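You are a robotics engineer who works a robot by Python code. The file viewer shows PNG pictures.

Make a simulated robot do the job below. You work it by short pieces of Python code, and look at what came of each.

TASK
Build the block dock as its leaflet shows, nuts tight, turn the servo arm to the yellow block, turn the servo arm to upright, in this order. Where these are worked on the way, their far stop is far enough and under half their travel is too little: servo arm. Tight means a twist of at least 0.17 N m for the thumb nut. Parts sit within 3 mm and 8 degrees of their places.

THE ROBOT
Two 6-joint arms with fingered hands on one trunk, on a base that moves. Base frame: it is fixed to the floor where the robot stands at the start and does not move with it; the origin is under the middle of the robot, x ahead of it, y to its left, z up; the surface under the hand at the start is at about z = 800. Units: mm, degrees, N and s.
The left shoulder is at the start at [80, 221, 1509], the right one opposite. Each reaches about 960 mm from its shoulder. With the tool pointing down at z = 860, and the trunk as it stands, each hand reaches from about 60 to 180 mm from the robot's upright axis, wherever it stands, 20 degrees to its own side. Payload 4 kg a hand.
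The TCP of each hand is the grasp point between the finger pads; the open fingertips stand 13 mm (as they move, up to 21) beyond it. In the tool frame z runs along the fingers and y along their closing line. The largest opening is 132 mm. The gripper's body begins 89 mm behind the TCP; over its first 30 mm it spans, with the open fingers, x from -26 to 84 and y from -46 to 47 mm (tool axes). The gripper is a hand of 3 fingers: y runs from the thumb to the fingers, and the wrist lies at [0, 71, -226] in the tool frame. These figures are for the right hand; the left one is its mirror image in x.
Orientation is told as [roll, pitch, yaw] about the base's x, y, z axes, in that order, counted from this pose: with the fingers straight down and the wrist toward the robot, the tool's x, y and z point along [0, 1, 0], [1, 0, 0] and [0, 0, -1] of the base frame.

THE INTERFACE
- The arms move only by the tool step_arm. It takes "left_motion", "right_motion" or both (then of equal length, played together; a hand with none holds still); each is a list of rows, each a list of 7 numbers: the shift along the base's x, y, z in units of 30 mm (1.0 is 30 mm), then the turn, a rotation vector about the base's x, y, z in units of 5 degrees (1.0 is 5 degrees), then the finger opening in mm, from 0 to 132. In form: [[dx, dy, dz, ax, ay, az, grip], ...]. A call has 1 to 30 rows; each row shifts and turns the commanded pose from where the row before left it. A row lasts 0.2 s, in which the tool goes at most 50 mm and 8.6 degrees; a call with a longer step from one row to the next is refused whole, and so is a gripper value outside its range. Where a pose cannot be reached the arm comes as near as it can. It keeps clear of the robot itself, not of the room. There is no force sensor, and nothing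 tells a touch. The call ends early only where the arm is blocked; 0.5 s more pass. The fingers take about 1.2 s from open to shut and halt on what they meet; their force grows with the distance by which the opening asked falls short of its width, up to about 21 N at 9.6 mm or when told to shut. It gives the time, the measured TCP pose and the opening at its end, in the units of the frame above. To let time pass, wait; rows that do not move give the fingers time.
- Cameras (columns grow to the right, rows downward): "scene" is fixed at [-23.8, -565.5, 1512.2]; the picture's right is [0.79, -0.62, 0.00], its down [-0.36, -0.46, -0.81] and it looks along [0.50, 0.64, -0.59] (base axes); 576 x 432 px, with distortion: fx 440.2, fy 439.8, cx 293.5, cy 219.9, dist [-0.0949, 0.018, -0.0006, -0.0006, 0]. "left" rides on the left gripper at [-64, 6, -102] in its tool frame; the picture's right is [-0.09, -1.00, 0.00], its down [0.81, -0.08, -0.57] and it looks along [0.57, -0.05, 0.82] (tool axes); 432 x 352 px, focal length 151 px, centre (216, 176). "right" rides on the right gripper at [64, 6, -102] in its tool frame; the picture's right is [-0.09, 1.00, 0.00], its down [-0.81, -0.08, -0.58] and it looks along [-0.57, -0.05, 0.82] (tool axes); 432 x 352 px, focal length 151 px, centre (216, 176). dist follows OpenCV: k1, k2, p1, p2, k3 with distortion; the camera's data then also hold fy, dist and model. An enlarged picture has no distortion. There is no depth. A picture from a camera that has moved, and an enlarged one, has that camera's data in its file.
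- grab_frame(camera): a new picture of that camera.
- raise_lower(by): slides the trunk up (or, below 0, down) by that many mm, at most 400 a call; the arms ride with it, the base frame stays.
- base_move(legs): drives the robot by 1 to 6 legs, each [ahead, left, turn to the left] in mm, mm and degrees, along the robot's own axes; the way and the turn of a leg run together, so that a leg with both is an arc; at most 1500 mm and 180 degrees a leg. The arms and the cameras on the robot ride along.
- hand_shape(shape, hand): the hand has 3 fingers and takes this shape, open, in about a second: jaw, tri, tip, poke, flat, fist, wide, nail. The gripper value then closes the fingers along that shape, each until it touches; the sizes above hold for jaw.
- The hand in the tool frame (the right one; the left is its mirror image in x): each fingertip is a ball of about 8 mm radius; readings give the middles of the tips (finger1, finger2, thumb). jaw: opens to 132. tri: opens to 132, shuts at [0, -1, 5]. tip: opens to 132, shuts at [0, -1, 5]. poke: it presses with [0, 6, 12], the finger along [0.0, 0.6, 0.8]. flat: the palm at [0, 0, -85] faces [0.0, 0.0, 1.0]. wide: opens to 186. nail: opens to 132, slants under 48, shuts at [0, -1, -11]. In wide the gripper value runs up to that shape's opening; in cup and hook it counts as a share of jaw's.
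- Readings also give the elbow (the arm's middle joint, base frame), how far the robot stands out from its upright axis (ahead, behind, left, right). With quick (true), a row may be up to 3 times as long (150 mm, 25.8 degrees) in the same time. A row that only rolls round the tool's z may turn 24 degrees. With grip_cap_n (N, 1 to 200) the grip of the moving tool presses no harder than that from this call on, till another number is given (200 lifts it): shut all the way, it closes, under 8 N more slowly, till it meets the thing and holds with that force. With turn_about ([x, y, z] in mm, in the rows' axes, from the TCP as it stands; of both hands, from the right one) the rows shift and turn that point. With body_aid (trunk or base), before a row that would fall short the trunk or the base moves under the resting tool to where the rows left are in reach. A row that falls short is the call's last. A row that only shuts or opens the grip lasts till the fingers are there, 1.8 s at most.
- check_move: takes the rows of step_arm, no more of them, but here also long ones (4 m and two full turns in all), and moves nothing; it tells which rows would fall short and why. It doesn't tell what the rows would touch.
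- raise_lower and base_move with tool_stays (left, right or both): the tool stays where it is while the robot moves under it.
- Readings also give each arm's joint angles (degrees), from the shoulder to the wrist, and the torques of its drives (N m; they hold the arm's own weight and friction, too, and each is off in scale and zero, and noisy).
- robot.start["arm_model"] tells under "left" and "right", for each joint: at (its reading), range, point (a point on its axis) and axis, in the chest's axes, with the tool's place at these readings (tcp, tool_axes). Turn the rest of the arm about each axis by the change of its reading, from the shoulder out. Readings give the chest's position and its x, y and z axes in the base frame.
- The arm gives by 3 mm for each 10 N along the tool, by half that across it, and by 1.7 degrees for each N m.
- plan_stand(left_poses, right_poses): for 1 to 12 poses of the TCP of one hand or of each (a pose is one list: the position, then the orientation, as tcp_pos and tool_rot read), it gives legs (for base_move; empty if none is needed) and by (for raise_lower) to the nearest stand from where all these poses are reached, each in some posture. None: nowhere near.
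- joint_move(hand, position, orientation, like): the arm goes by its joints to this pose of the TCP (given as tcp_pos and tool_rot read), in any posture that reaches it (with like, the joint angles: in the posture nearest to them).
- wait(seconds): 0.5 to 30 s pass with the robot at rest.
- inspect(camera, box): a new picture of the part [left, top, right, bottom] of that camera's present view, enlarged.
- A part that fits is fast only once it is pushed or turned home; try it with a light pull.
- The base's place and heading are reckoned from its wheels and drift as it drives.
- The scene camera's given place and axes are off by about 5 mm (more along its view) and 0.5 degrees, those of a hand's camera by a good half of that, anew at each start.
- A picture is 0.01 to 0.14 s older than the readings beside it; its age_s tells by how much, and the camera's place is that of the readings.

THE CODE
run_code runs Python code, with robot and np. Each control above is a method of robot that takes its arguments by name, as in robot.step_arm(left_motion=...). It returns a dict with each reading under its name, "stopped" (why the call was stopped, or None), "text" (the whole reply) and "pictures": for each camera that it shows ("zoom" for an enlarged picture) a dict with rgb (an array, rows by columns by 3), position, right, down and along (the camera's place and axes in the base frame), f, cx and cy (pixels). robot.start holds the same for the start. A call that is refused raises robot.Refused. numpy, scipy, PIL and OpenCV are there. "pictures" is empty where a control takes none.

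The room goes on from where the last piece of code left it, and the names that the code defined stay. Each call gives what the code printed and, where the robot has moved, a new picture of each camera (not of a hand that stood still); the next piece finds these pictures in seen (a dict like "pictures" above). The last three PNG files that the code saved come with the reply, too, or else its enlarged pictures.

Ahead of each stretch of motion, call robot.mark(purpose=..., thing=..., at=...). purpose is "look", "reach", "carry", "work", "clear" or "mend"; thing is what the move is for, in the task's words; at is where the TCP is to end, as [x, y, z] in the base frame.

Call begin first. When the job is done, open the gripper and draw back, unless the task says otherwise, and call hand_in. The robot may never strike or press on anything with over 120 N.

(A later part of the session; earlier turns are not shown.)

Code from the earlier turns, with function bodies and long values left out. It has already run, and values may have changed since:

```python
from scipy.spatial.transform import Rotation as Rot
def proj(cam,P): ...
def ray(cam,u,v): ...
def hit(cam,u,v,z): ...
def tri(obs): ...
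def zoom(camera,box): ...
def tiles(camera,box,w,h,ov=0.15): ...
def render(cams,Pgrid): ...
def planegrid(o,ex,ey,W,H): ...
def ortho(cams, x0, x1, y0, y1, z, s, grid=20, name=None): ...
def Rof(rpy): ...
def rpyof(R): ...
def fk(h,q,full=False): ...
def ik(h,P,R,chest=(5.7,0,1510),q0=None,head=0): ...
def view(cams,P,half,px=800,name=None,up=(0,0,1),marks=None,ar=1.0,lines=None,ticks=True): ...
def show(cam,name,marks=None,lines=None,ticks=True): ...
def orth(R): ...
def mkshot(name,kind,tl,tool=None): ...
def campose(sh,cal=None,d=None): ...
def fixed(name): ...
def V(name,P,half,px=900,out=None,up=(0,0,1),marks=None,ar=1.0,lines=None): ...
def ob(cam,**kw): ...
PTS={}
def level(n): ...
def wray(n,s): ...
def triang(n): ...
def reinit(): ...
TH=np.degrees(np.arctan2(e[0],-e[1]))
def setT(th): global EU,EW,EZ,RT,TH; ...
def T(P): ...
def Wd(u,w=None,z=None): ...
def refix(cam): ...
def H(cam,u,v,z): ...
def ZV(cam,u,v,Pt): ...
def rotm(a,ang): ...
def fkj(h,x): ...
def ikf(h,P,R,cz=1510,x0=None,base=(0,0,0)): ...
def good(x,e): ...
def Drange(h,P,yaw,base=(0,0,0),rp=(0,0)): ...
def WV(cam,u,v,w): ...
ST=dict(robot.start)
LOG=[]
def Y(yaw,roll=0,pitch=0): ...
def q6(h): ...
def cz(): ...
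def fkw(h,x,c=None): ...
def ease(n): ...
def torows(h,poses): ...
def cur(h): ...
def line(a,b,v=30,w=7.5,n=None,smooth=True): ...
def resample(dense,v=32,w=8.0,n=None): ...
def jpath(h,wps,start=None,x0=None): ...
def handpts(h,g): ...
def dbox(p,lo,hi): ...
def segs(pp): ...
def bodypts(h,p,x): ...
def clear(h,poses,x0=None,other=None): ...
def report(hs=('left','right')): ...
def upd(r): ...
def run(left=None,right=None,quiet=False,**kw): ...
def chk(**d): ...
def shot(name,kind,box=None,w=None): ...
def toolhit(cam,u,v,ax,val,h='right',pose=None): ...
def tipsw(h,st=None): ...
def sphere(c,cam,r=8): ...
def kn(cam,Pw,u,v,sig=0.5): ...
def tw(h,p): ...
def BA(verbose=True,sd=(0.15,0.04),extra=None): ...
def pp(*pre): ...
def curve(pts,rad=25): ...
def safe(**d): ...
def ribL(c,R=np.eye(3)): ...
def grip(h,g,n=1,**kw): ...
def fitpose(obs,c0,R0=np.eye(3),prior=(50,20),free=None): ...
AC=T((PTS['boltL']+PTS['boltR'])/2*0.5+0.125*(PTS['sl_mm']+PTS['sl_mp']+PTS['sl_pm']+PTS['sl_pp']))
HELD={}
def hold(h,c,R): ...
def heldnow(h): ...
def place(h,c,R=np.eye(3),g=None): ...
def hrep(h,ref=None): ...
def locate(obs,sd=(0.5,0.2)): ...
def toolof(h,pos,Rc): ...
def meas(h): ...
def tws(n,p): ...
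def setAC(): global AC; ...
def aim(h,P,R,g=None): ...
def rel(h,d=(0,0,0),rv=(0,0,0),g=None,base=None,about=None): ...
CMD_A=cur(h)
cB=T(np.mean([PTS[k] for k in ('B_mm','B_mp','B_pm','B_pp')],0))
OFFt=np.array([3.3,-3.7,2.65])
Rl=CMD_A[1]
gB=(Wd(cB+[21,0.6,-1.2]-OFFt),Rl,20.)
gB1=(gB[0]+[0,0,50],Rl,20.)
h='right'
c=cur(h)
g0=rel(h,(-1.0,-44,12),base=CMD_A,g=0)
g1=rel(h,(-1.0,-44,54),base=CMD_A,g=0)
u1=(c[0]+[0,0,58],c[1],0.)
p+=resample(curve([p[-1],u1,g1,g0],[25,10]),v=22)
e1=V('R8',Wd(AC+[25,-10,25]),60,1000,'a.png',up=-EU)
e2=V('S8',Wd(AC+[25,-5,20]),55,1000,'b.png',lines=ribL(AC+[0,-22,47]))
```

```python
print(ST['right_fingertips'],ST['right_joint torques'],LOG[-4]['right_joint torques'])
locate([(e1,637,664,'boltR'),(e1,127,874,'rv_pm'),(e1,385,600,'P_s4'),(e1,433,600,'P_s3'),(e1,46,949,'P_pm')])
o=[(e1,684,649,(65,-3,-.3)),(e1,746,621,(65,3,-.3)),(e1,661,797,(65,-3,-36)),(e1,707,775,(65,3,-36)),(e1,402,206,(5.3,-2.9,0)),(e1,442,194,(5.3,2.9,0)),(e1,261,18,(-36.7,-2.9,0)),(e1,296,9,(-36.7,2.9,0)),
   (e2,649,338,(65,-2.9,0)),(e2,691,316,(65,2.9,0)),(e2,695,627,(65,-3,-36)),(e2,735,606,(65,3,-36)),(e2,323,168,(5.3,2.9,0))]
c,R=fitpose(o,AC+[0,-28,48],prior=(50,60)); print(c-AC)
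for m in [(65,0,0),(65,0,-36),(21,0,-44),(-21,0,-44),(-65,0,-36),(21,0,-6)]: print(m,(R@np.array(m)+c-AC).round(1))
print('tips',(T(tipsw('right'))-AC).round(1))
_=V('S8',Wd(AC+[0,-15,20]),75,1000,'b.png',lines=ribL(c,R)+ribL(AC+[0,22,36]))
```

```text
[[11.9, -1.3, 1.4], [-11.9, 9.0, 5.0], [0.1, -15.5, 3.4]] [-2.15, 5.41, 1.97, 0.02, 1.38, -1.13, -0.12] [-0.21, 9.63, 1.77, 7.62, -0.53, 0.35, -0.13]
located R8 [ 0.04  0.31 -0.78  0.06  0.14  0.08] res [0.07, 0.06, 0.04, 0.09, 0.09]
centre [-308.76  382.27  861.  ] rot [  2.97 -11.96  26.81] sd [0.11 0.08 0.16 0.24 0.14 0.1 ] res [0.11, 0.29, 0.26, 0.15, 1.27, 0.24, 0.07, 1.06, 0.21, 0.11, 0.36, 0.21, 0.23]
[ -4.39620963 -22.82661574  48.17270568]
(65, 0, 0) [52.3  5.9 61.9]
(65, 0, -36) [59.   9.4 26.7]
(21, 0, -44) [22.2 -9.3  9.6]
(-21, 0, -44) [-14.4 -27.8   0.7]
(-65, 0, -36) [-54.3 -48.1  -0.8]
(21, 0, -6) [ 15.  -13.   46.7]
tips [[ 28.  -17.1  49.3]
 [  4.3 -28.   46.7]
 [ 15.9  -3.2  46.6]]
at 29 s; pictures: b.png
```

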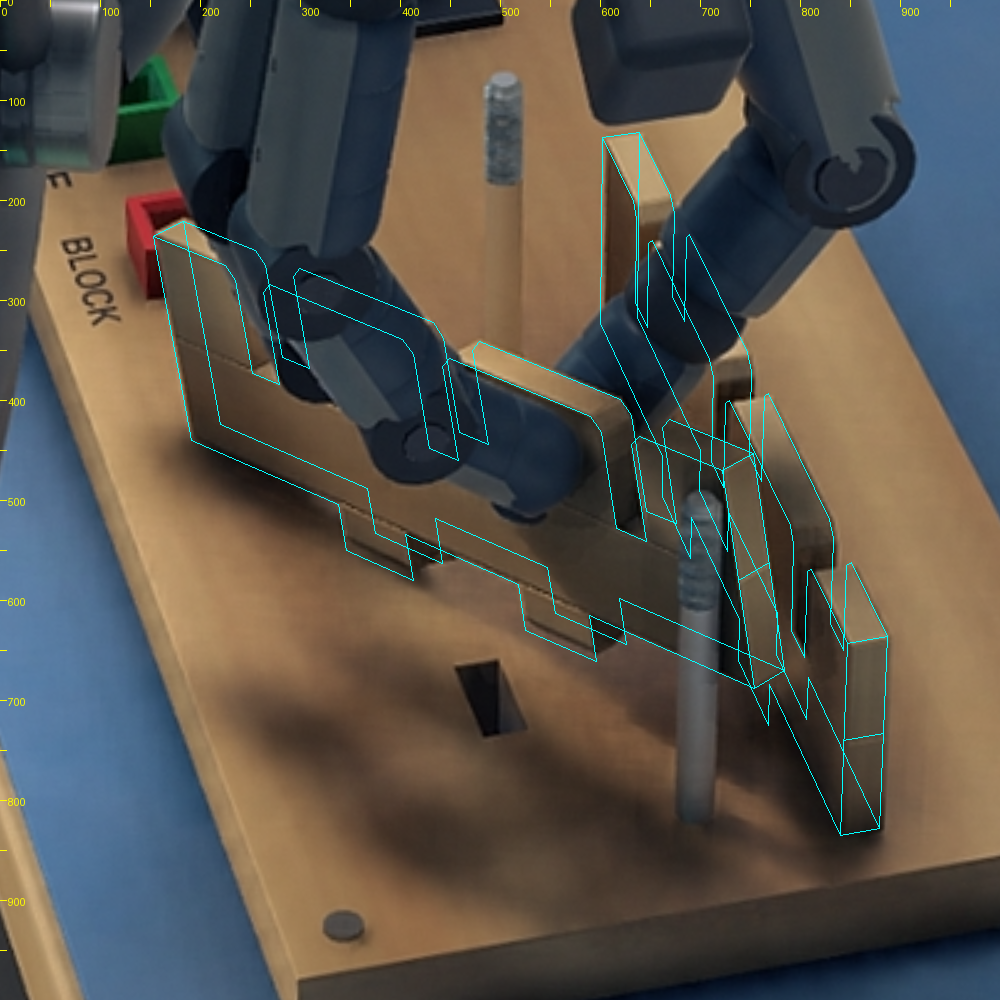

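```python
h='right'
robot.mark(purpose='mend',thing='long rib',at=Wd(AC+[12,-14,58]).round(1).tolist())
r=run(right=line(cur(h),rel(h,(-7,8,12)),n=5)); print(ST['right_fingertips'],ST['right_joint torques'])
shot('R9','right',[110,40,330,250]); shot('S9','scene',[240,200,315,270])
e1=V('R9',Wd(AC+[20,-10,35]),60,1000,'a.png',up=-EU)
e2=V('S9',Wd(AC+[0,-15,25]),75,1000,'b.png')
```

```text
right T [-292.9   391.    870.09] err [ 0.17 -4.4   2.36] [ 1.23 -0.03  0.17] rot [-0.5, -3.9, 161.6] gap 7.6 cz 1508.5 t 30.8
[[12.2, 0.8, 2.8], [-11.5, 8.8, 3.7], [0.5, -13.3, 2.4]] [-1.19, 14.01, 1.88, 7.27, 0.13, -0.36, -0.12]
at 31 s; pictures: scene, right, a.png, b.png
```

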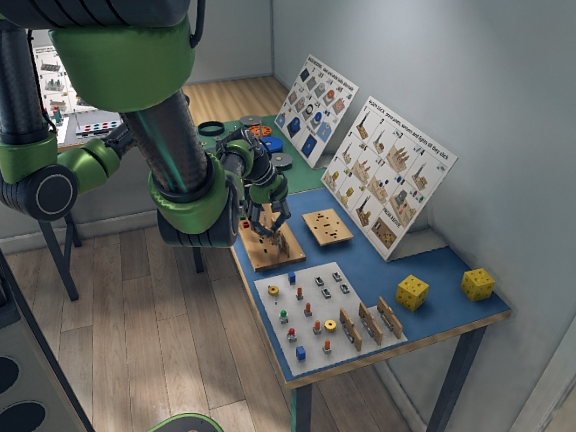

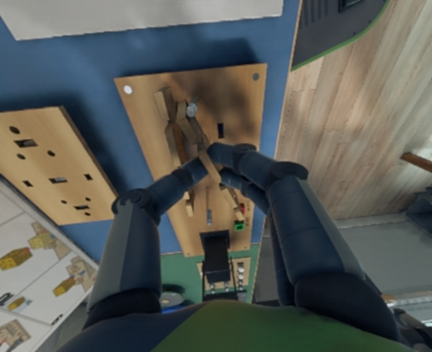

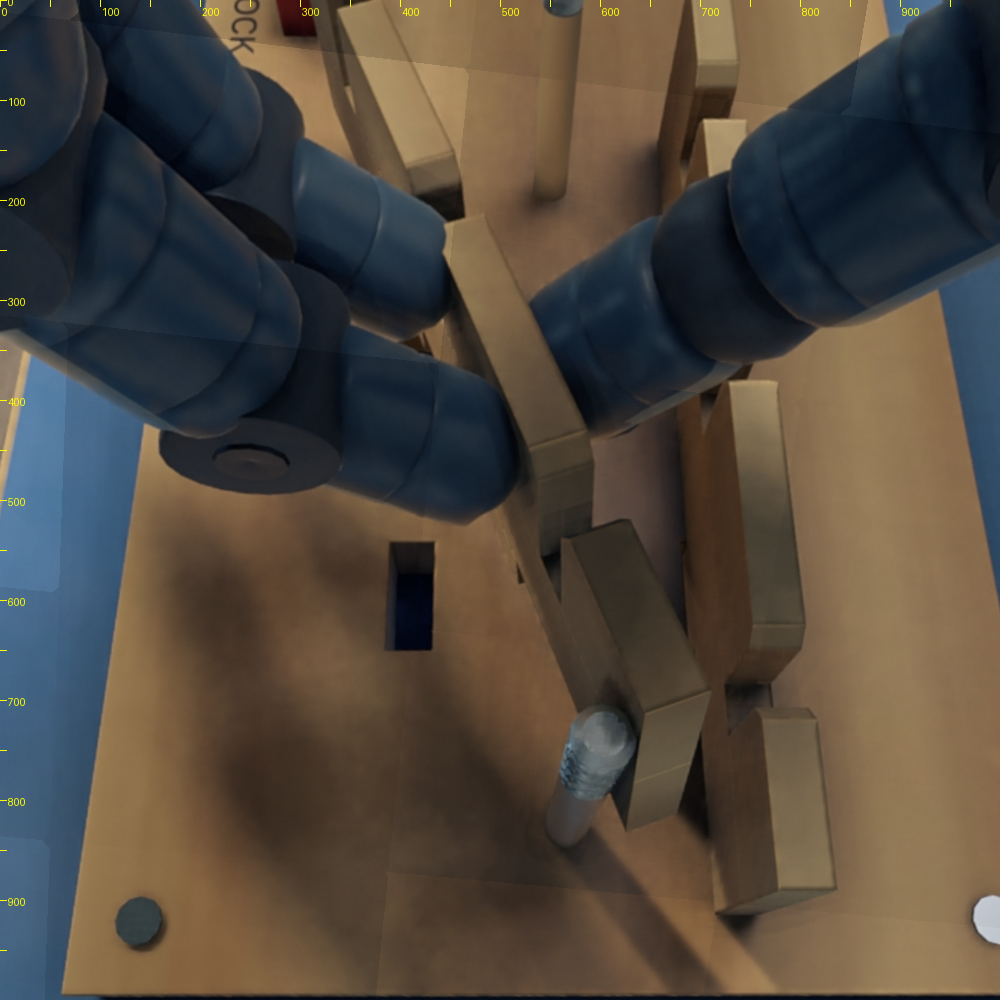

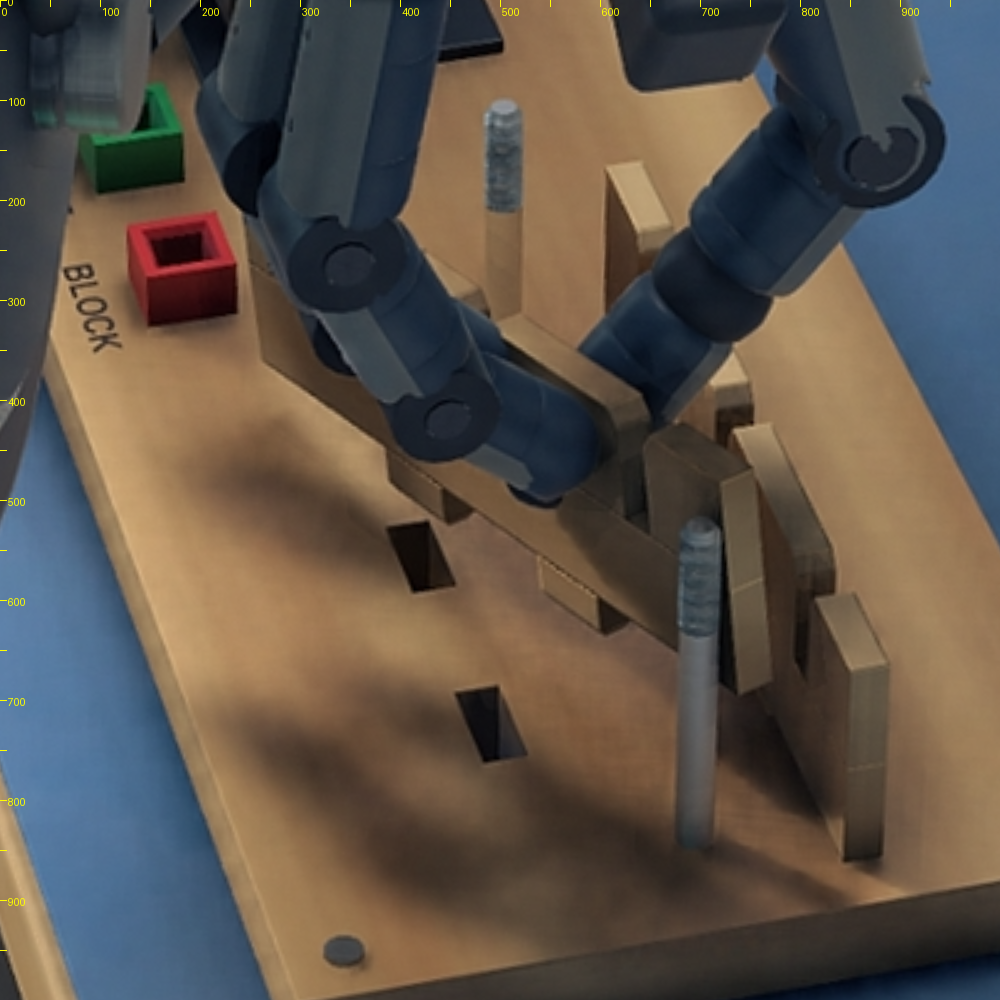

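```python
o=[(e1,645,713,(65,-3,-.3)),(e1,711,689,(65,3,-.3)),(e1,627,830,(65,-3,-36)),(e1,676,813,(65,3,-36)),(e1,484,214,(5.3,2.9,0)),(e1,339,10,(-36.7,-2.9,0)),
   (e2,721,485,(65,-2.9,0)),(e2,752,471,(65,2.9,0)),(e2,737,696,(65,-3,-36)),(e2,772,683,(65,3,-36)),(e2,520,313,(5.3,2.9,0)),(e2,261,359,(-65,-3,-36))]
c,R=fitpose(o,AC+[0,-20,55],prior=(50,60))
for m in [(65,0,0),(65,0,-36),(21,0,-44),(-65,0,-36),(21,0,-6)]: print(m,(R@np.array(m)+c-AC).round(1))
h='right'; a=rel(h,(0,9,9)); b=rel(h,(0,12,38))
r=run(right=resample(curve([cur(h),a,b],6),v=6)); print(ST['right_fingertips'],ST['right_joint torques'])
shot('R10','right',[110,40,330,270]); shot('S10','scene',[240,190,315,270])
e1=V('R10',Wd(AC+[10,0,80]),60,900,'a.png',up=-EU,ar=1.15)
e2=V('S10',Wd(AC+[0,-5,60]),75,1000,'b.png')
```

```text
centre [-313.35  389.04  867.89] rot [ 2.23 -7.75 19.18] sd [0.14 0.11 0.28 0.26 0.21 0.11] res [0.39, 0.44, 0.18, 0.31, 0.77, 0.81, 1.02, 0.77, 0.66, 0.97, 0.99, 1.23]
(65, 0, 0) [51.8  5.1 64.1]
(65, 0, -36) [56.4  7.2 28.4]
(21, 0, -44) [16.2 -6.6 14.4]
(-65, 0, -36) [-65.3 -35.   10.4]
(21, 0, -6) [11.4 -8.9 52. ]
right T [-290.07  401.78  907.65] err [ 3.   -5.62  1.92] [ 1.14 -0.15 -0.2 ] rot [-0.5, -4.0, 161.1] gap 5.9 cz 1509.2 t 33.2
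[[12.2, 4.2, 4.3], [-12.3, 6.3, 3.9], [-0.2, -11.7, 2.2]] [0.12, 15.18, 1.75, 8.51, -0.75, 0.18, -0.13]
at 33 s; pictures: scene, right, a.png, b.png
```

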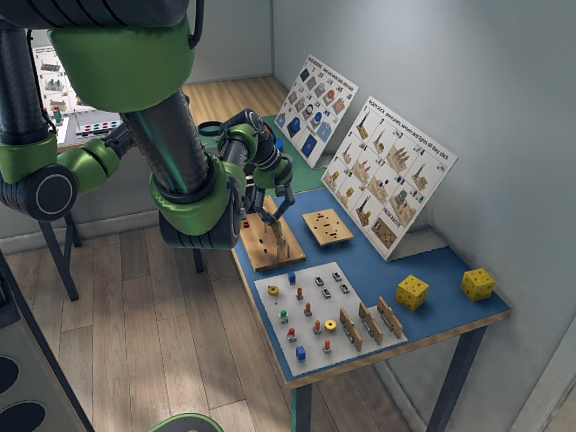

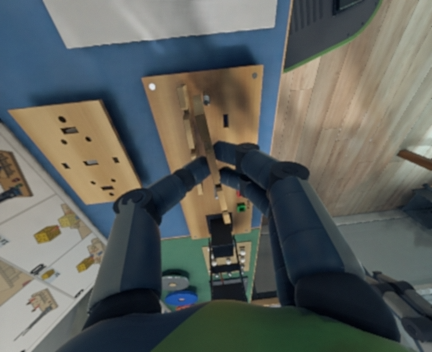

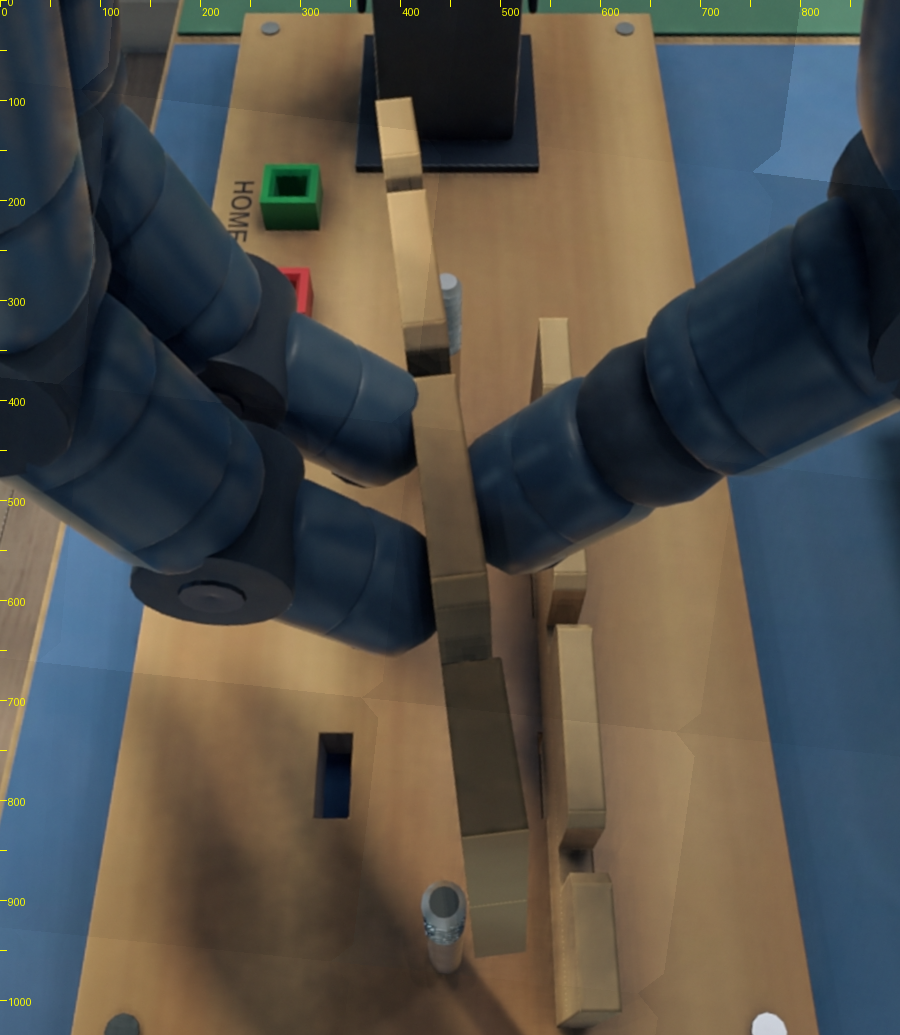

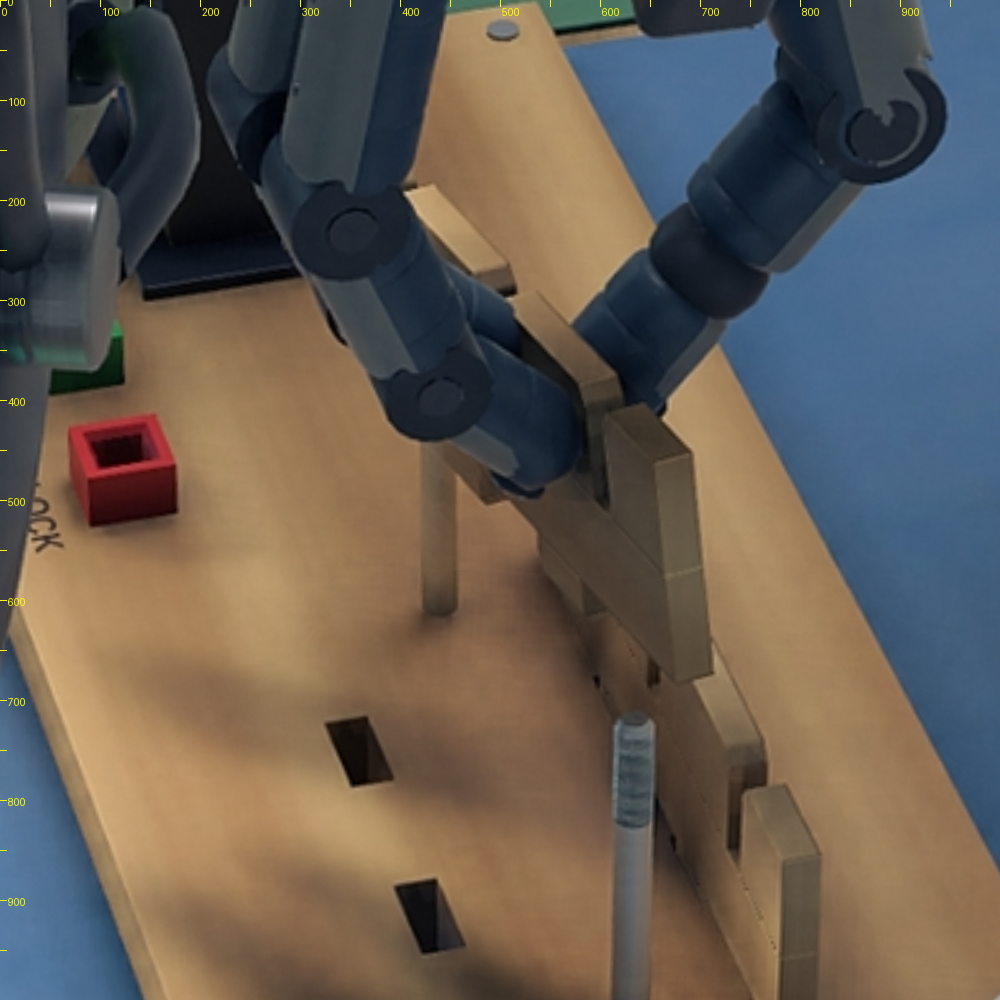

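```python
locate([(e1,444,900,'boltR'),(e1,314,818,'P_s4'),(e1,349,818,'P_s3'),(e1,270,28,'rv_mm'),(e1,625,29,'rv_mp'),(e1,292,181,'sockG')])
o=[(e1,462,837,(65,-3,-.3)),(e1,528,829,(65,3,-.3)),(e1,475,957,(65,-3,-36)),(e1,525,952,(65,3,-36)),(e1,454,374,(5.3,2.9,0)),(e1,388,192,(-36.7,-2.9,0)),(e1,425,189,(-36.7,2.9,0)),(e1,376,100,(-65,-2.9,0)),(e1,411,98,(-65,2.9,0)),
   (e2,655,463,(65,-2.9,0)),(e2,692,454,(65,2.9,0)),(e2,677,682,(65,-3,-36)),(e2,713,673,(65,3,-36)),(e2,536,291,(5.3,2.9,0)),(e2,433,185,(-36.7,2.9,0))]
c,R=fitpose(o,AC+[0,0,95],prior=(50,60))
for m in [(65,0,0),(65,0,-36),(21,0,-44),(-21,0,-44),(-65,0,-36),(21,0,-6)]: print(m,(R@np.array(m)+c-AC).round(1))
hold('right',c,R); print(HELD['right'][0], 'tips in rib', ((T(tipsw('right'))-c)@R).round(1))
```

```text
located R10 [-0.31  0.45  0.47 -0.04 -0.06 -0.09] res [0.16, 0.05, 0.07, 0.19, 0.02, 0.33]
centre [-312.06  402.73  907.08] rot [ 2.62 -9.38  6.29] sd [0.09 0.05 0.12 0.22 0.09 0.05] res [0.09, 0.15, 0.07, 0.18, 0.17, 0.14, 0.04, 0.17, 0.14, 0.27, 0.28, 0.57, 0.13, 0.28, 0.1]
(65, 0, 0) [ 56.    4.5 105. ]
(65, 0, -36) [61.8  6.4 69.5]
(21, 0, -44) [19.9  2.2 54.4]
(-21, 0, -44) [-21.2  -2.2  47.4]
(-65, 0, -36) [-65.7  -7.2  48. ]
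(21, 0, -6) [13.9  0.2 91.8]
[-21.98408035  -1.04464749   0.65427104] tips in rib [[32.8 -8.9 -7.8]
 [ 8.7 -8.2 -3. ]
 [22.5  8.4 -5.6]]
at 33 s; pictures: none, as the robot has not moved
```

```python
h='right'
a=place(h,AC+[-2,-22,99]); b=place(h,AC+[0,-22,80]); b0=place(h,AC+[0,-22,48])
p=resample(curve([cur(h),a,b0],8),v=9,w=3.5)
clear(h,p)
robot.mark(purpose='carry',thing='long rib',at=Wd(AC+[21,-22,35]).round(1).tolist())
if safe(right=p): r=run(right=p); print(ST['right_fingertips'])
c,R=hrep(h)
shot('R11','right',[110,40,330,270]); shot('S11','scene',[240,200,315,270])
e1=V('R11',Wd(AC+[15,-15,35]),62,900,'a.png',up=-EU,ar=1.2)
e2=V('S11',Wd(AC+[20,-15,20]),50,1000,'b.png')
```

```text
right 11 rows {'servo': 125, 'leaf': 223, 'low': 841, 'arm': 92} end q [-47.  16.  68. -30. -67. -98.]  []
right T [-284.11  380.35  856.87] err [ 1.69 -4.96  0.88] [ 1.15 -0.41 -0.38] rot [-9.4, -7.0, 155.6] gap 5.9 cz 1509.2 t 35.9
[[11.9, 4.3, 4.6], [-12.3, 4.1, 3.9], [-0.2, -11.7, 2.2]]
held [ -1.31 -21.28  46.86] [ 0.   -0.26 -0.18]
at 36 s; pictures: scene, right, a.png, b.png
```

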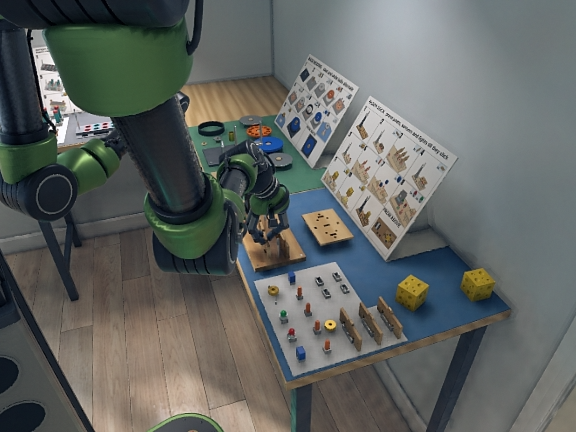

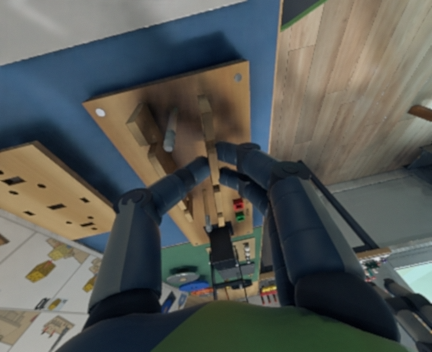

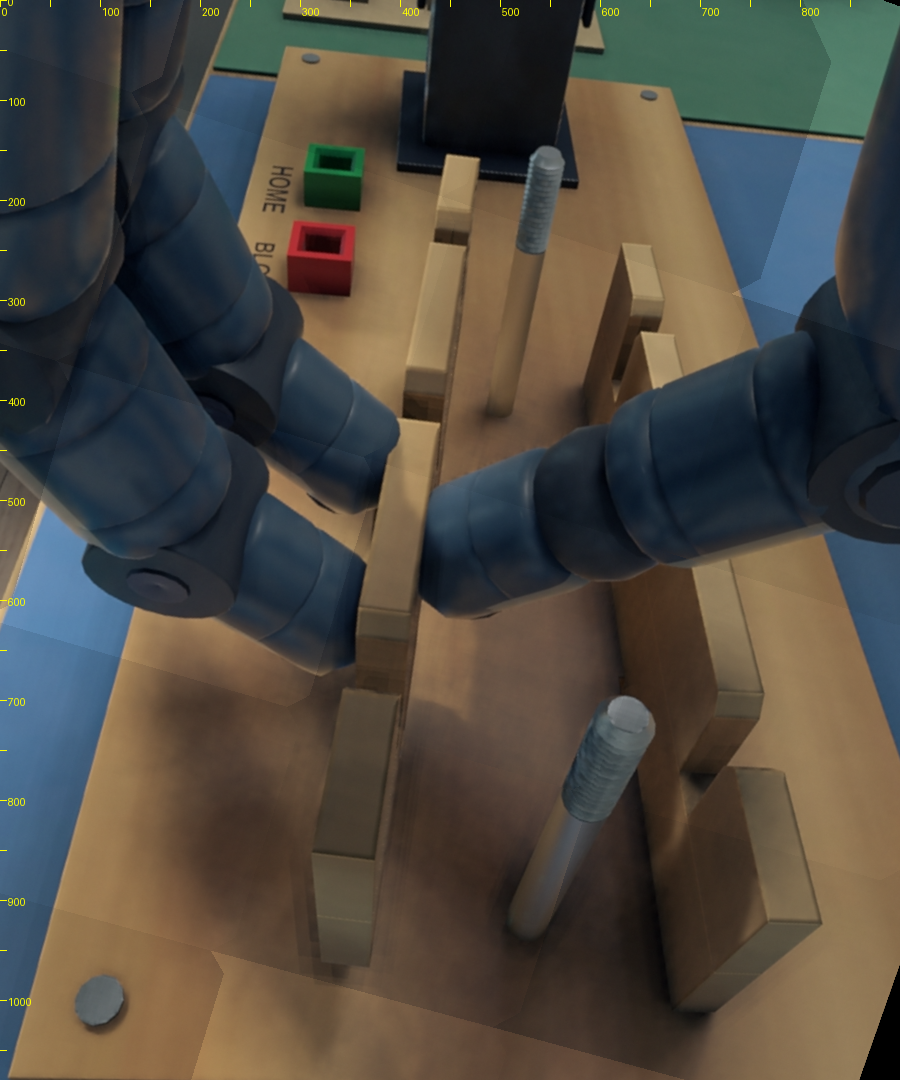

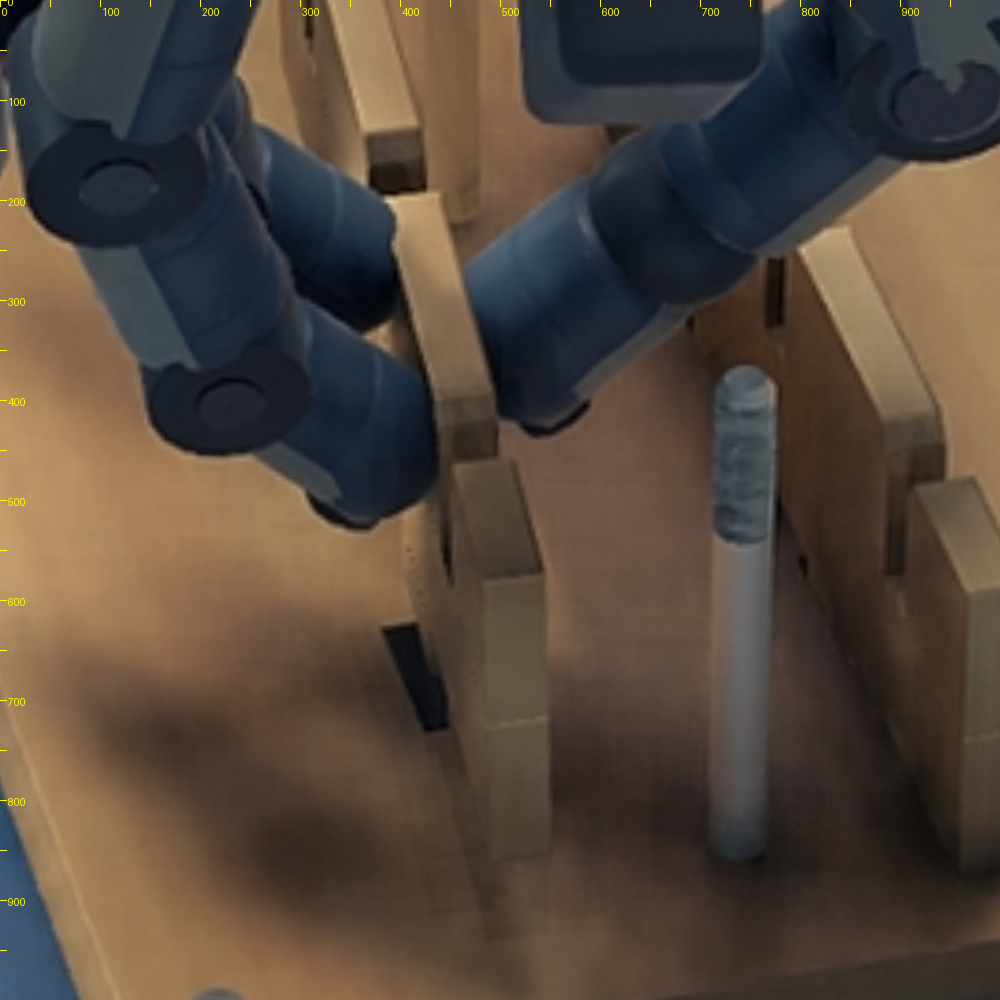

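```python
locate([(e1,628,714,'boltR'),(e1,547,155,'boltL'),(e1,100,1000,'rv_pm'),(e1,311,59,'rv_mm'),(e1,649,95,'rv_mp'),(e1,336,157,'sockG')])
o=[(e1,312,853,(65,-3,-.3)),(e1,375,858,(65,3,-.3)),(e1,321,961,(65,-3,-36)),(e1,370,966,(65,3,-36)),(e1,439,423,(5.3,2.9,0)),(e1,432,242,(-36.7,-2.9,0)),(e1,466,245,(-36.7,2.9,0)),(e1,447,154,(-65,-2.9,0)),(e1,479,157,(-65,2.9,0)),
   (e2,483,579,(65,-2.9,0)),(e2,543,573,(65,2.9,0)),(e2,493,859,(65,-3,-36)),(e2,552,853,(65,3,-36)),(e2,438,194,(5.3,2.9,0)),(e2,384,198,(5.3,-2.9,0))]
c,R=fitpose(o,AC+[0,-22,48],prior=(50,60))
for m in [(21,0,-44),(-21,0,-44)]: print(m,(R@np.array(m)+c-AC).round(1))
hold('right',c,R); print(HELD['right'][0], 'tips in rib', ((T(tipsw('right'))-c)@R).round(1))
```

```text
located R11 [-0.27  0.38 -1.24 -0.19  0.03  0.02] res [0.06, 0.47, 0.03, 0.16, 0.03, 0.75]
centre [-304.57  385.33  861.63] rot [ 1.47  1.3  -5.43] sd [0.11 0.05 0.13 0.21 0.09 0.06] res [0.01, 0.27, 0.17, 0.05, 0.08, 0.23, 0.12, 0.11, 0.14, 0.04, 0.13, 0.36, 0.14, 0.51, 0.41]
(21, 0, -44) [ 19.7 -20.6   4.3]
(-21, 0, -44) [-22.1 -16.6   5.3]
[-21.39505153  -2.4060189   -1.60201922] tips in rib [[33.3 -8.8 -7.1]
 [ 9.4 -8.  -3.1]
 [21.7  7.6 -5.4]]
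at 36 s; pictures: none, as the robot has not moved
```

```python
h='right'
r=run(right=line(cur(h),place(h,AC+[0,-22,46]),n=4)); print(ST['right_fingertips'])
c,R=hrep(h)
shot('R12','right',[110,40,330,270]); shot('S12','scene',[240,200,315,270])
e1=V('R12',Wd(AC+[15,-15,35]),62,900,'a.png',up=-EU,ar=1.2)
e2=V('S12',Wd(AC+[20,-15,20]),50,1000,'b.png',lines=ribL(AC+[0,-22,46]))
```

```text
right T [-283.51  380.28  858.04] err [ 1.6  -4.64  4.29] [ 1.07 -0.12 -0.54] rot [-8.3, -8.6, 160.6] gap 5.9 cz 1509.2 t 37.0
[[11.9, 4.3, 4.6], [-12.3, 4.1, 3.9], [-0.2, -11.7, 2.2]]
held [ -0.06 -21.61  49.51] [-0.07  0.29 -0.15]
at 37 s; pictures: scene, right, a.png, b.png
```

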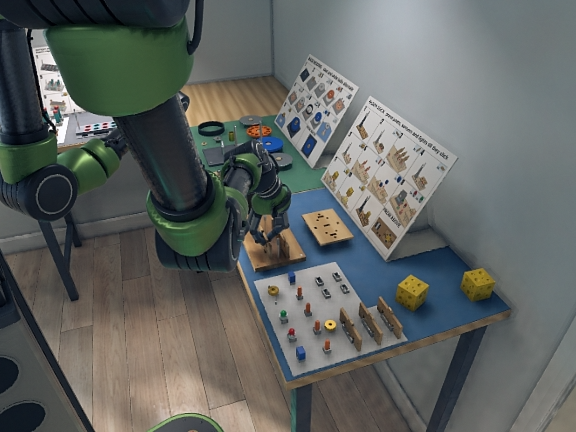

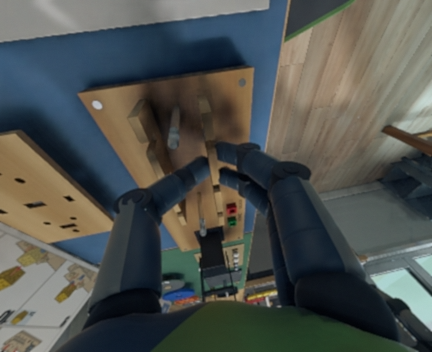

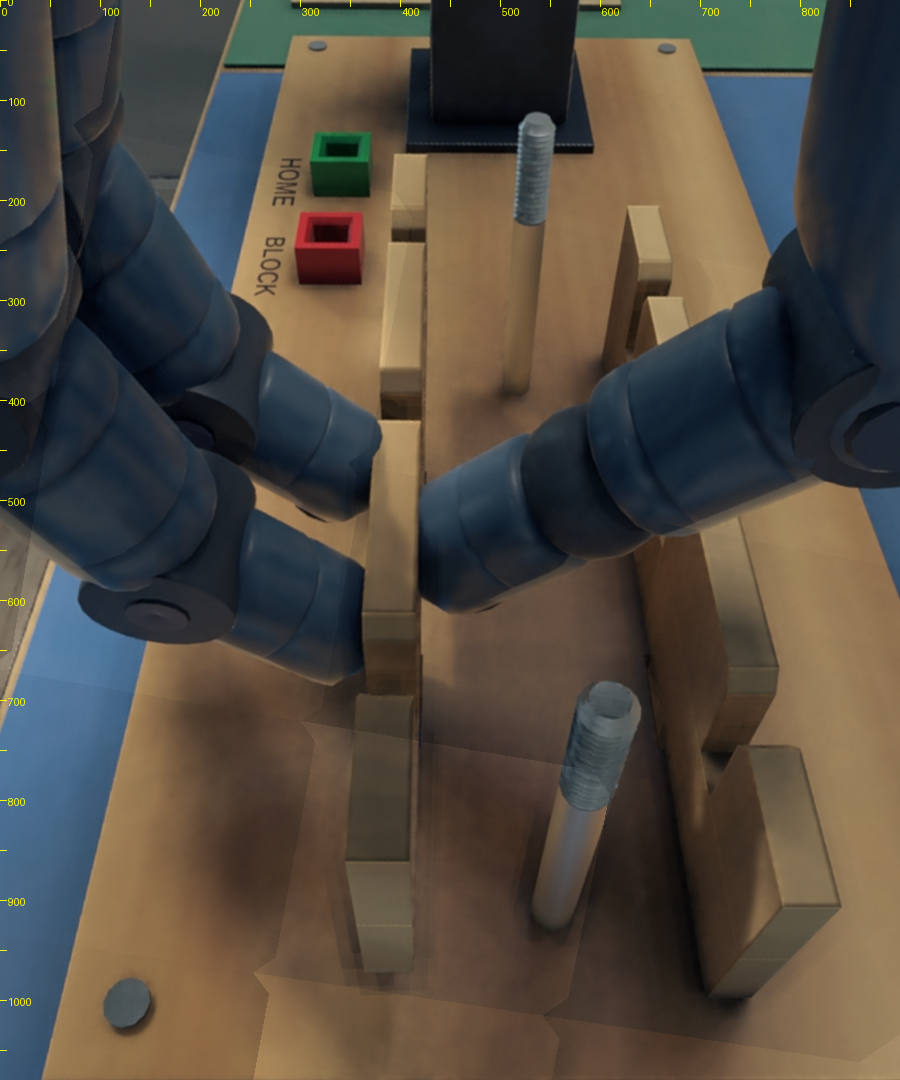

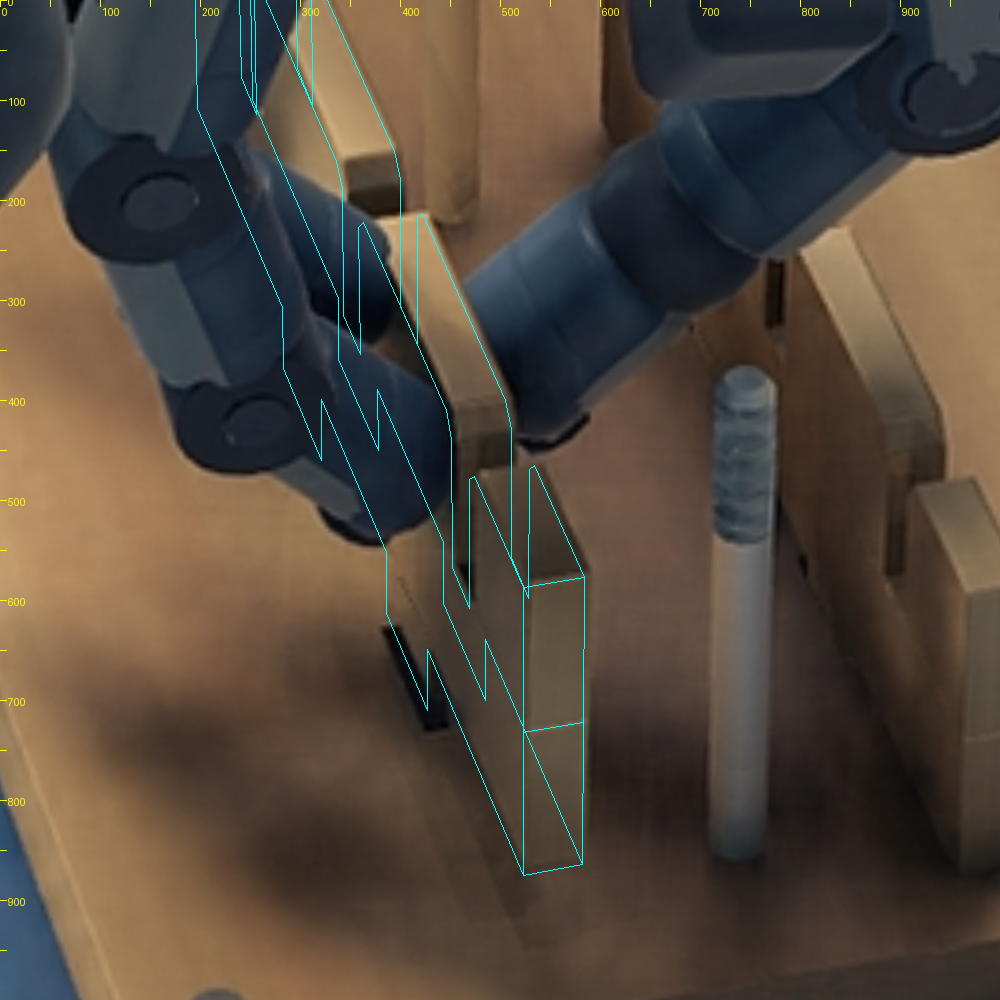

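```python
h='right'
r=run(right=line(cur(h),rel(h,(0,-0.3,-11.2)),n=5)); print(ST['right_fingertips'],ST['right_joint torques'])
shot('S13','scene',[240,200,315,270])
e2=V('S13',Wd(AC+[20,-5,15]),55,1000,'b.png',lines=ribL(AC+[0,-22,36])+ribL(AC+[0,22,36]))
```

```text
right T [-283.8   381.08  846.35] err [ 1.31 -3.54  3.79] [ 1.05 -0.04 -0.57] rot [-8.3, -8.6, 160.6] gap 5.9 cz 1509.3 t 38.3
[[11.9, 4.3, 4.6], [-12.3, 4.1, 3.9], [-0.2, -11.7, 2.2]] [0.34, 11.96, 1.8, 6.96, -0.52, 0.25, -0.15]
at 38 s; pictures: scene, right, b.png
```

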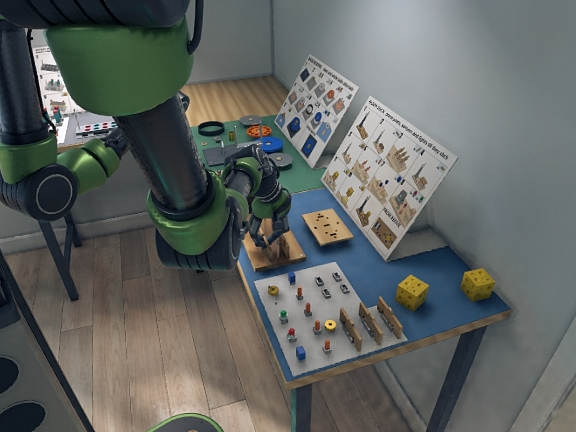

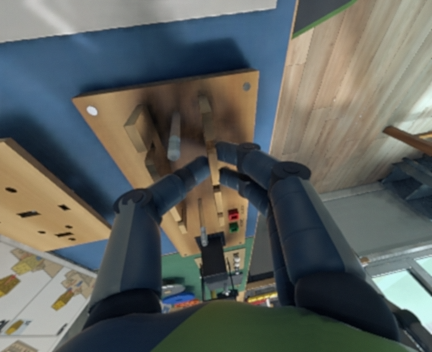

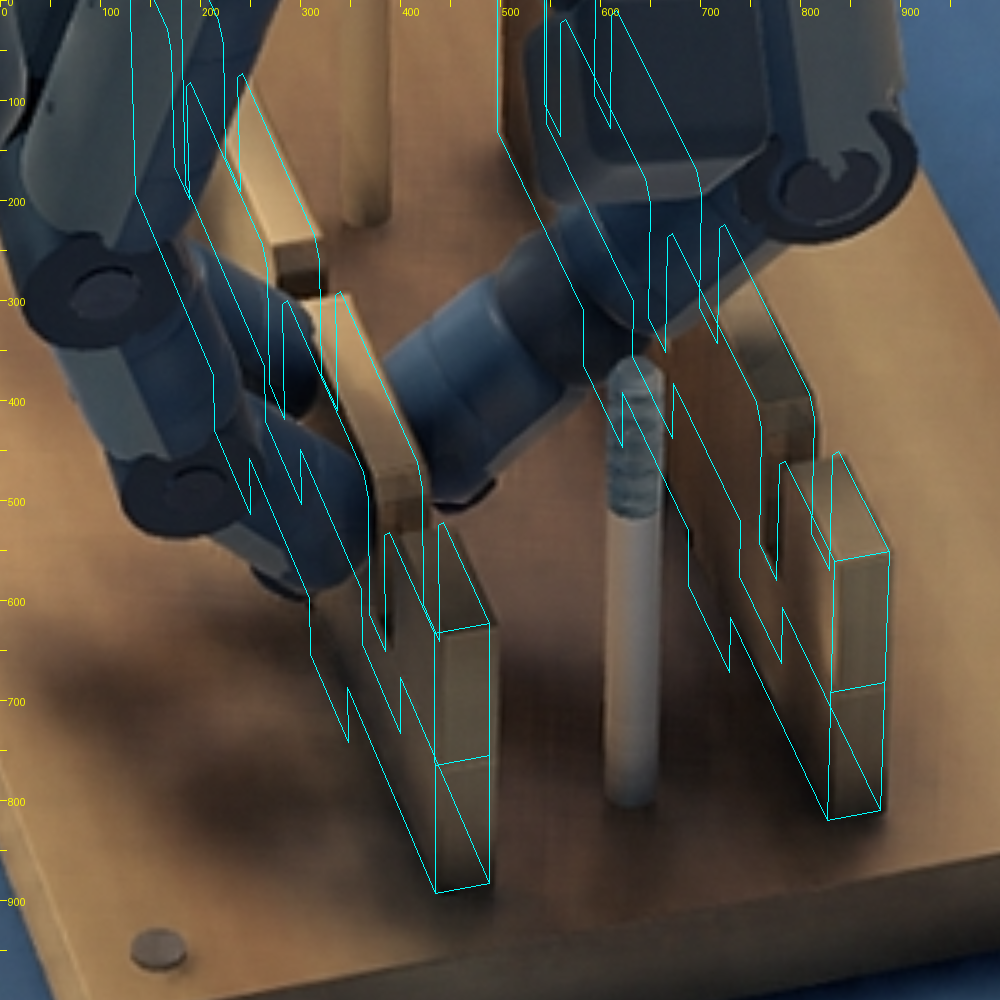

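```python
cC=[T(np.mean([PTS['C%d_%s'%(i,k)] for k in ('mm','mp','pm','pp')],0)) for i in (1,2,3)]; print(np.round(cC,1))
YP=TH-180; YQ=TH-90
Lp=[(Wd(c+[-27,0,dz]),Y(YP),20.) for c in (cC[0],cC[2]) for dz in (0,75)]+[(Wd(AC+[u,-27,z]),Y(YQ),0.) for u in (-42,42) for z in (48,105)]
for czz in (1510,1450):
    print(czz,[ikf('left',p[0],p[1],czz)[0].round(0).tolist() for p in Lp])
LB=[bodypts('left',p,ikf('left',p[0],p[1],cz())[0]) for p in Lp]
camp=fixed('S0')[0]['position']
def sight(B,r,tg):
    out=[]
    for t in tg:
        d=t-camp; L=np.linalg.norm(d); d/=L; s=np.clip((B-camp)@d,0,L); out.append((np.linalg.norm(B-camp-s[:,None]*d,axis=1)-r).min())
    return min(out)
tg=[Wd(AC+[u,w,30]) for u in(-70,70) for w in (-50,50)]
x0=q6('right'); print(x0); res=[]
for j1 in range(0,91,10):
  for j2 in range(-20,70,10):
    for j4 in range(20,125,10):
        x=np.array([j1,j2,j4,-30,-65,-110.]); P,R,pp_=fkw('right',x)
        if P[2]<930 or T(P)[1]>680: continue
        B,r=bodypts('right',(P,R,60.),x); r=np.where(r==55,68,r)
        s=sight(B,r,tg); a=min((np.linalg.norm(B[:,None]-O[None],axis=-1)-r[:,None]-orr[None]).min() for O,orr in LB)
        if s>5 and a>50: res.append((np.abs(x-x0)[:3].sum(),j1,j2,j4,round(s),round(a),P.round(0).tolist(),rpyof(R).round(0).tolist()))
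for r_ in sorted(res)[:14]: print(r_)
```

```text
[[ 20.6 470.4 837.6]
 [ 20.8 515.3 837.6]
 [ 20.6 560.3 837.6]]
1510 [[-49.0, 14.0, 67.0, -26.0, -48.0, -138.0], [-49.0, 12.0, 83.0, -22.0, -60.0, -145.0], [-44.0, 31.0, 41.0, -27.0, -37.0, -138.0], [-44.0, 26.0, 62.0, -20.0, -52.0, -148.0], [-13.0, -0.0, 89.0, -40.0, -85.0, -94.0], [-13.0, -1.0, 99.0, -40.0, -92.0, -100.0], [-25.0, -0.0, 89.0, -40.0, -93.0, -84.0], [-25.0, -1.0, 99.0, -40.0, -100.0, -90.0]]
1450 [[-49.0, 12.0, 80.0, -22.0, -58.0, -144.0], [-49.0, 12.0, 92.0, -20.0, -69.0, -149.0], [-44.0, 26.0, 59.0, -21.0, -50.0, -146.0], [-44.0, 25.0, 73.0, -18.0, -62.0, -152.0], [-13.0, -1.0, 99.0, -40.0, -92.0, -100.0], [-13.0, 0.0, 108.0, -40.0, -100.0, -106.0], [-25.0, -1.0, 99.0, -41.0, -101.0, -90.0], [-25.0, 0.0, 108.0, -42.0, -108.0, -97.0]]
[ -46.6   15.8   67.1  -28.5  -65.3 -102.3]
(np.float64(155.3), 40, -10, 110, 7, 145, [380.0, -514.0, 945.0], [-19.0, 2.0, 81.0])
(np.float64(165.3), 50, -10, 110, 18, 167, [324.0, -562.0, 945.0], [-19.0, 2.0, 71.0])
(np.float64(175.3), 60, -10, 110, 27, 162, [261.0, -599.0, 945.0], [-19.0, 2.0, 61.0])
(np.float64(175.3), 80, 0, 100, 7, 187, [133.0, -703.0, 946.0], [-19.0, 2.0, 41.0])
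(np.float64(183.70000000000002), 60, 60, 100, 24, 280, [417.0, -869.0, 1646.0], [-76.0, 27.0, 44.0])
(np.float64(185.3), 60, -10, 120, 10, 162, [274.0, -621.0, 1025.0], [-27.0, 7.0, 60.0])
(np.float64(185.3), 70, -10, 110, 35, 157, [193.0, -625.0, 945.0], [-19.0, 2.0, 51.0])
(np.float64(185.3), 80, 0, 110, 7, 187, [137.0, -728.0, 1026.0], [-27.0, 7.0, 40.0])
(np.float64(185.3), 90, 0, 100, 10, 192, [48.0, -705.0, 946.0], [-19.0, 2.0, 31.0])
(np.float64(193.70000000000002), 50, 60, 120, 46, 280, [446.0, -706.0, 1761.0], [-98.0, 31.0, 43.0])
(np.float64(193.70000000000002), 60, 60, 110, 24, 280, [389.0, -820.0, 1709.0], [-87.0, 30.0, 39.0])
(np.float64(195.29999999999998), 60, -20, 120, 16, 150, [229.0, -543.0, 955.0], [-19.0, 2.0, 61.0])
(np.float64(195.3), 70, -10, 120, 21, 157, [202.0, -649.0, 1025.0], [-27.0, 7.0, 50.0])
(np.float64(195.3), 80, -10, 110, 35, 153, [121.0, -638.0, 945.0], [-19.0, 2.0, 41.0])
at 38 s; pictures: none, as the robot has not moved
```

```python
c0=robot.start['pictures']['right']
for uv in [(60,298),(5,290),(75,182),(200,212),(235,190),(262,300)]:
    print(uv,hit(c0,*uv,800).round(0),hit(c0,*uv,0).round(0))
h='right'
cR=cur(h); u1=rel(h,(0,0,62),g=18); c18=(cR[0],cR[1],18.)
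xpark=[58,-10,110,-30,-65,-110]
dR=curve([c18,u1],10)[:-1]+jpath('right',[([-20,2,98,-30,-76,-112],18.),(xpark,18.)],start=u1)
pR=resample(dR,v=38,n=30)
OFFL=np.array([2.3,-1.7,0])
tL=(Wd(cC[0]+[-27,0,45]-OFFL),Y(YP),20.)
dL=jpath('left',[([-12,-8,108,-34,-76,-125],26.),tL])
pL=[cur('left')]*6+resample(dL,n=24)
xl=clear('left',pL,other=(pR,clear('right',pR)))
print(np.abs(np.array(torows('left',pL))).max(0).round(2),np.abs(np.array(torows('right',pR))).max(0).round(2))
for a,b in list(zip(pR,pL))[::3]: print(T(a[0]).round(0),rpyof(a[1]).round(0),T(b[0]).round(0),rpyof(b[1]).round(0))
chk(left=pL,right=pR)
```

```text
(60, 298) [ -265. -1016.   800.] [-2881. -3615.     0.]
(5, 290) [-461. -884.  800.] [-3625. -3116.     0.]
(75, 182) [ 315. -273.  800.] [-682. -797.    0.]
(200, 212) [ 597. -405.  800.] [  388. -1297.     0.]
(235, 190) [ 696. -333.  800.] [  764. -1025.     0.]
(262, 300) [  829. -1145.   800.] [ 1270. -4104.     0.]
right 30 rows {'servo': 147, 'leaf': 160, 'low': 838, 'arm': 119} end q [  58.  -10.  110.  -30.  -65. -110.]  []
left 30 rows {'servo': 26, 'leaf': 184, 'low': 869, 'arm': 119} end q [ -49.   12.   77.  -23.  -55. -143.]  []
[ 0.48  0.85  0.13  0.07  0.07  0.95 34.  ] [ 0.81  1.05  0.92  0.15  0.21  0.84 18.  ]
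[-285.  385.  854.] [ -8. -10. 161.] [-497.  215.  945.] [   0.    0. -110.]
[-259.  409.  908.] [ -9.  -8. 158.] [-497.  215.  945.] [   0.    0. -110.]
[-184.  466.  921.] [ -9.  -5. 150.] [-492.  223.  945.] [  -0.    0. -111.]
[-102.  512.  931.] [ -9.  -3. 140.] [-449.  279.  943.] [  -0.    1. -120.]
[-13. 545. 933.] [-10.  -3. 129.] [-392.  331.  937.] [  -0.    2. -130.]
[ 81. 562. 933.] [-10.  -2. 117.] [-327.  373.  929.] [  -1.    1. -141.]
[175. 562. 934.] [-12.  -1. 105.] [-258.  407.  918.] [  -2.    1. -153.]
[269. 547. 936.] [-13.  -1.  93.] [-186.  434.  907.] [  -2.    0. -166.]
[359. 516. 939.] [-15.   0.  80.] [-112.  454.  896.] [  -1.   -0. -180.]
[442. 472. 943.] [-18.   2.  67.] [-37. 468. 886.] [ -0.  -0. 166.]
every row is in reach
left fingertips at the last pose, as now bent (base frame): [[427.0, -126.0, 879.0], [420.0, -149.0, 878.0], [473.0, -154.0, 880.0]]
right fingertips at the last pose, as now bent (base frame): [[264.0, -585.0, 939.0], [284.0, -595.0, 948.0], [265.0, -604.0, 947.0]]
at 38 s; pictures: scene
```

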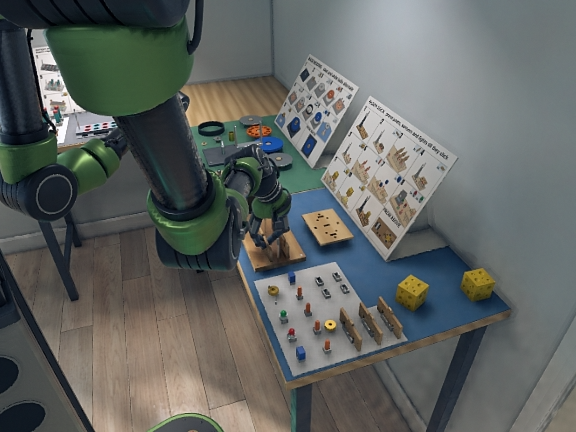

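```python
def tiltT(R,rv): return Rot.from_rotvec(np.radians(Wd(rv))).as_matrix()@R
RP=tiltT(Y(YP),(-3.5,0,0))
tL=(Wd(cC[0]+[-27,0,42]-OFFL),RP,20.)
dL=jpath('left',[([-15,-10,110,-34,-77,-125],26.),tL])
pL=[cur('left')]*6+resample(dL,n=24)
xl=clear('left',pL,other=(pR,clear('right',pR)))
robot.mark(purpose='clear',thing='long rib',at=pR[-1][0].round(0).tolist())
r=grip('right',18)
if 'every row' in robot.check_move(left_motion=torows('left',pL),right_motion=torows('right',pR))['text']:
    robot.mark(purpose='reach',thing='cross rib',at=Wd(cC[0]+[-27,0,0]).round(1).tolist())
    r=run(left=pL,right=pR)
shot('L2','left',[60,20,380,270]); shot('S14','scene',[235,190,320,280])
e1=V('L2',Wd(cC[0]+[-10,10,0]),85,1100,'a.png',up=EU)
e2=V('S14',Wd(AC+[0,0,20]),75,1000,'b.png',lines=ribL(AC+[0,-22,36])+ribL(AC+[0,22,36]))
```

```text
right 30 rows {'servo': 147, 'leaf': 160, 'low': 838, 'arm': 119} end q [  58.  -10.  110.  -30.  -65. -110.]  []
left 30 rows {'servo': 39, 'leaf': 193, 'low': 865, 'arm': 119} end q [ -48.   14.   75.  -20.  -57. -145.]  []
right T [-282.47  380.66  845.75] err [ 2.64 -3.96  3.19] [ 1.12 -0.11 -0.5 ] rot [-8.3, -8.6, 160.7] gap 17.7 cz 1509.2 t 39.8
left T [ -9.86 471.76 882.47] err [-1.13 -0.3   2.88] [-0.08 -0.08  0.15] rot [-0.2, -3.6, 161.2] gap 20.0 cz 1509.4 t 47.1
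right T [472.59 447.54 947.33] err [ 1.71 -4.57  2.51] [-0.17 -1.02 -0.73] rot [-18.5, 3.4, 61.9] gap 17.8 cz 1509.4 t 47.1
at 47 s; pictures: scene, right, left, a.png, b.png
```

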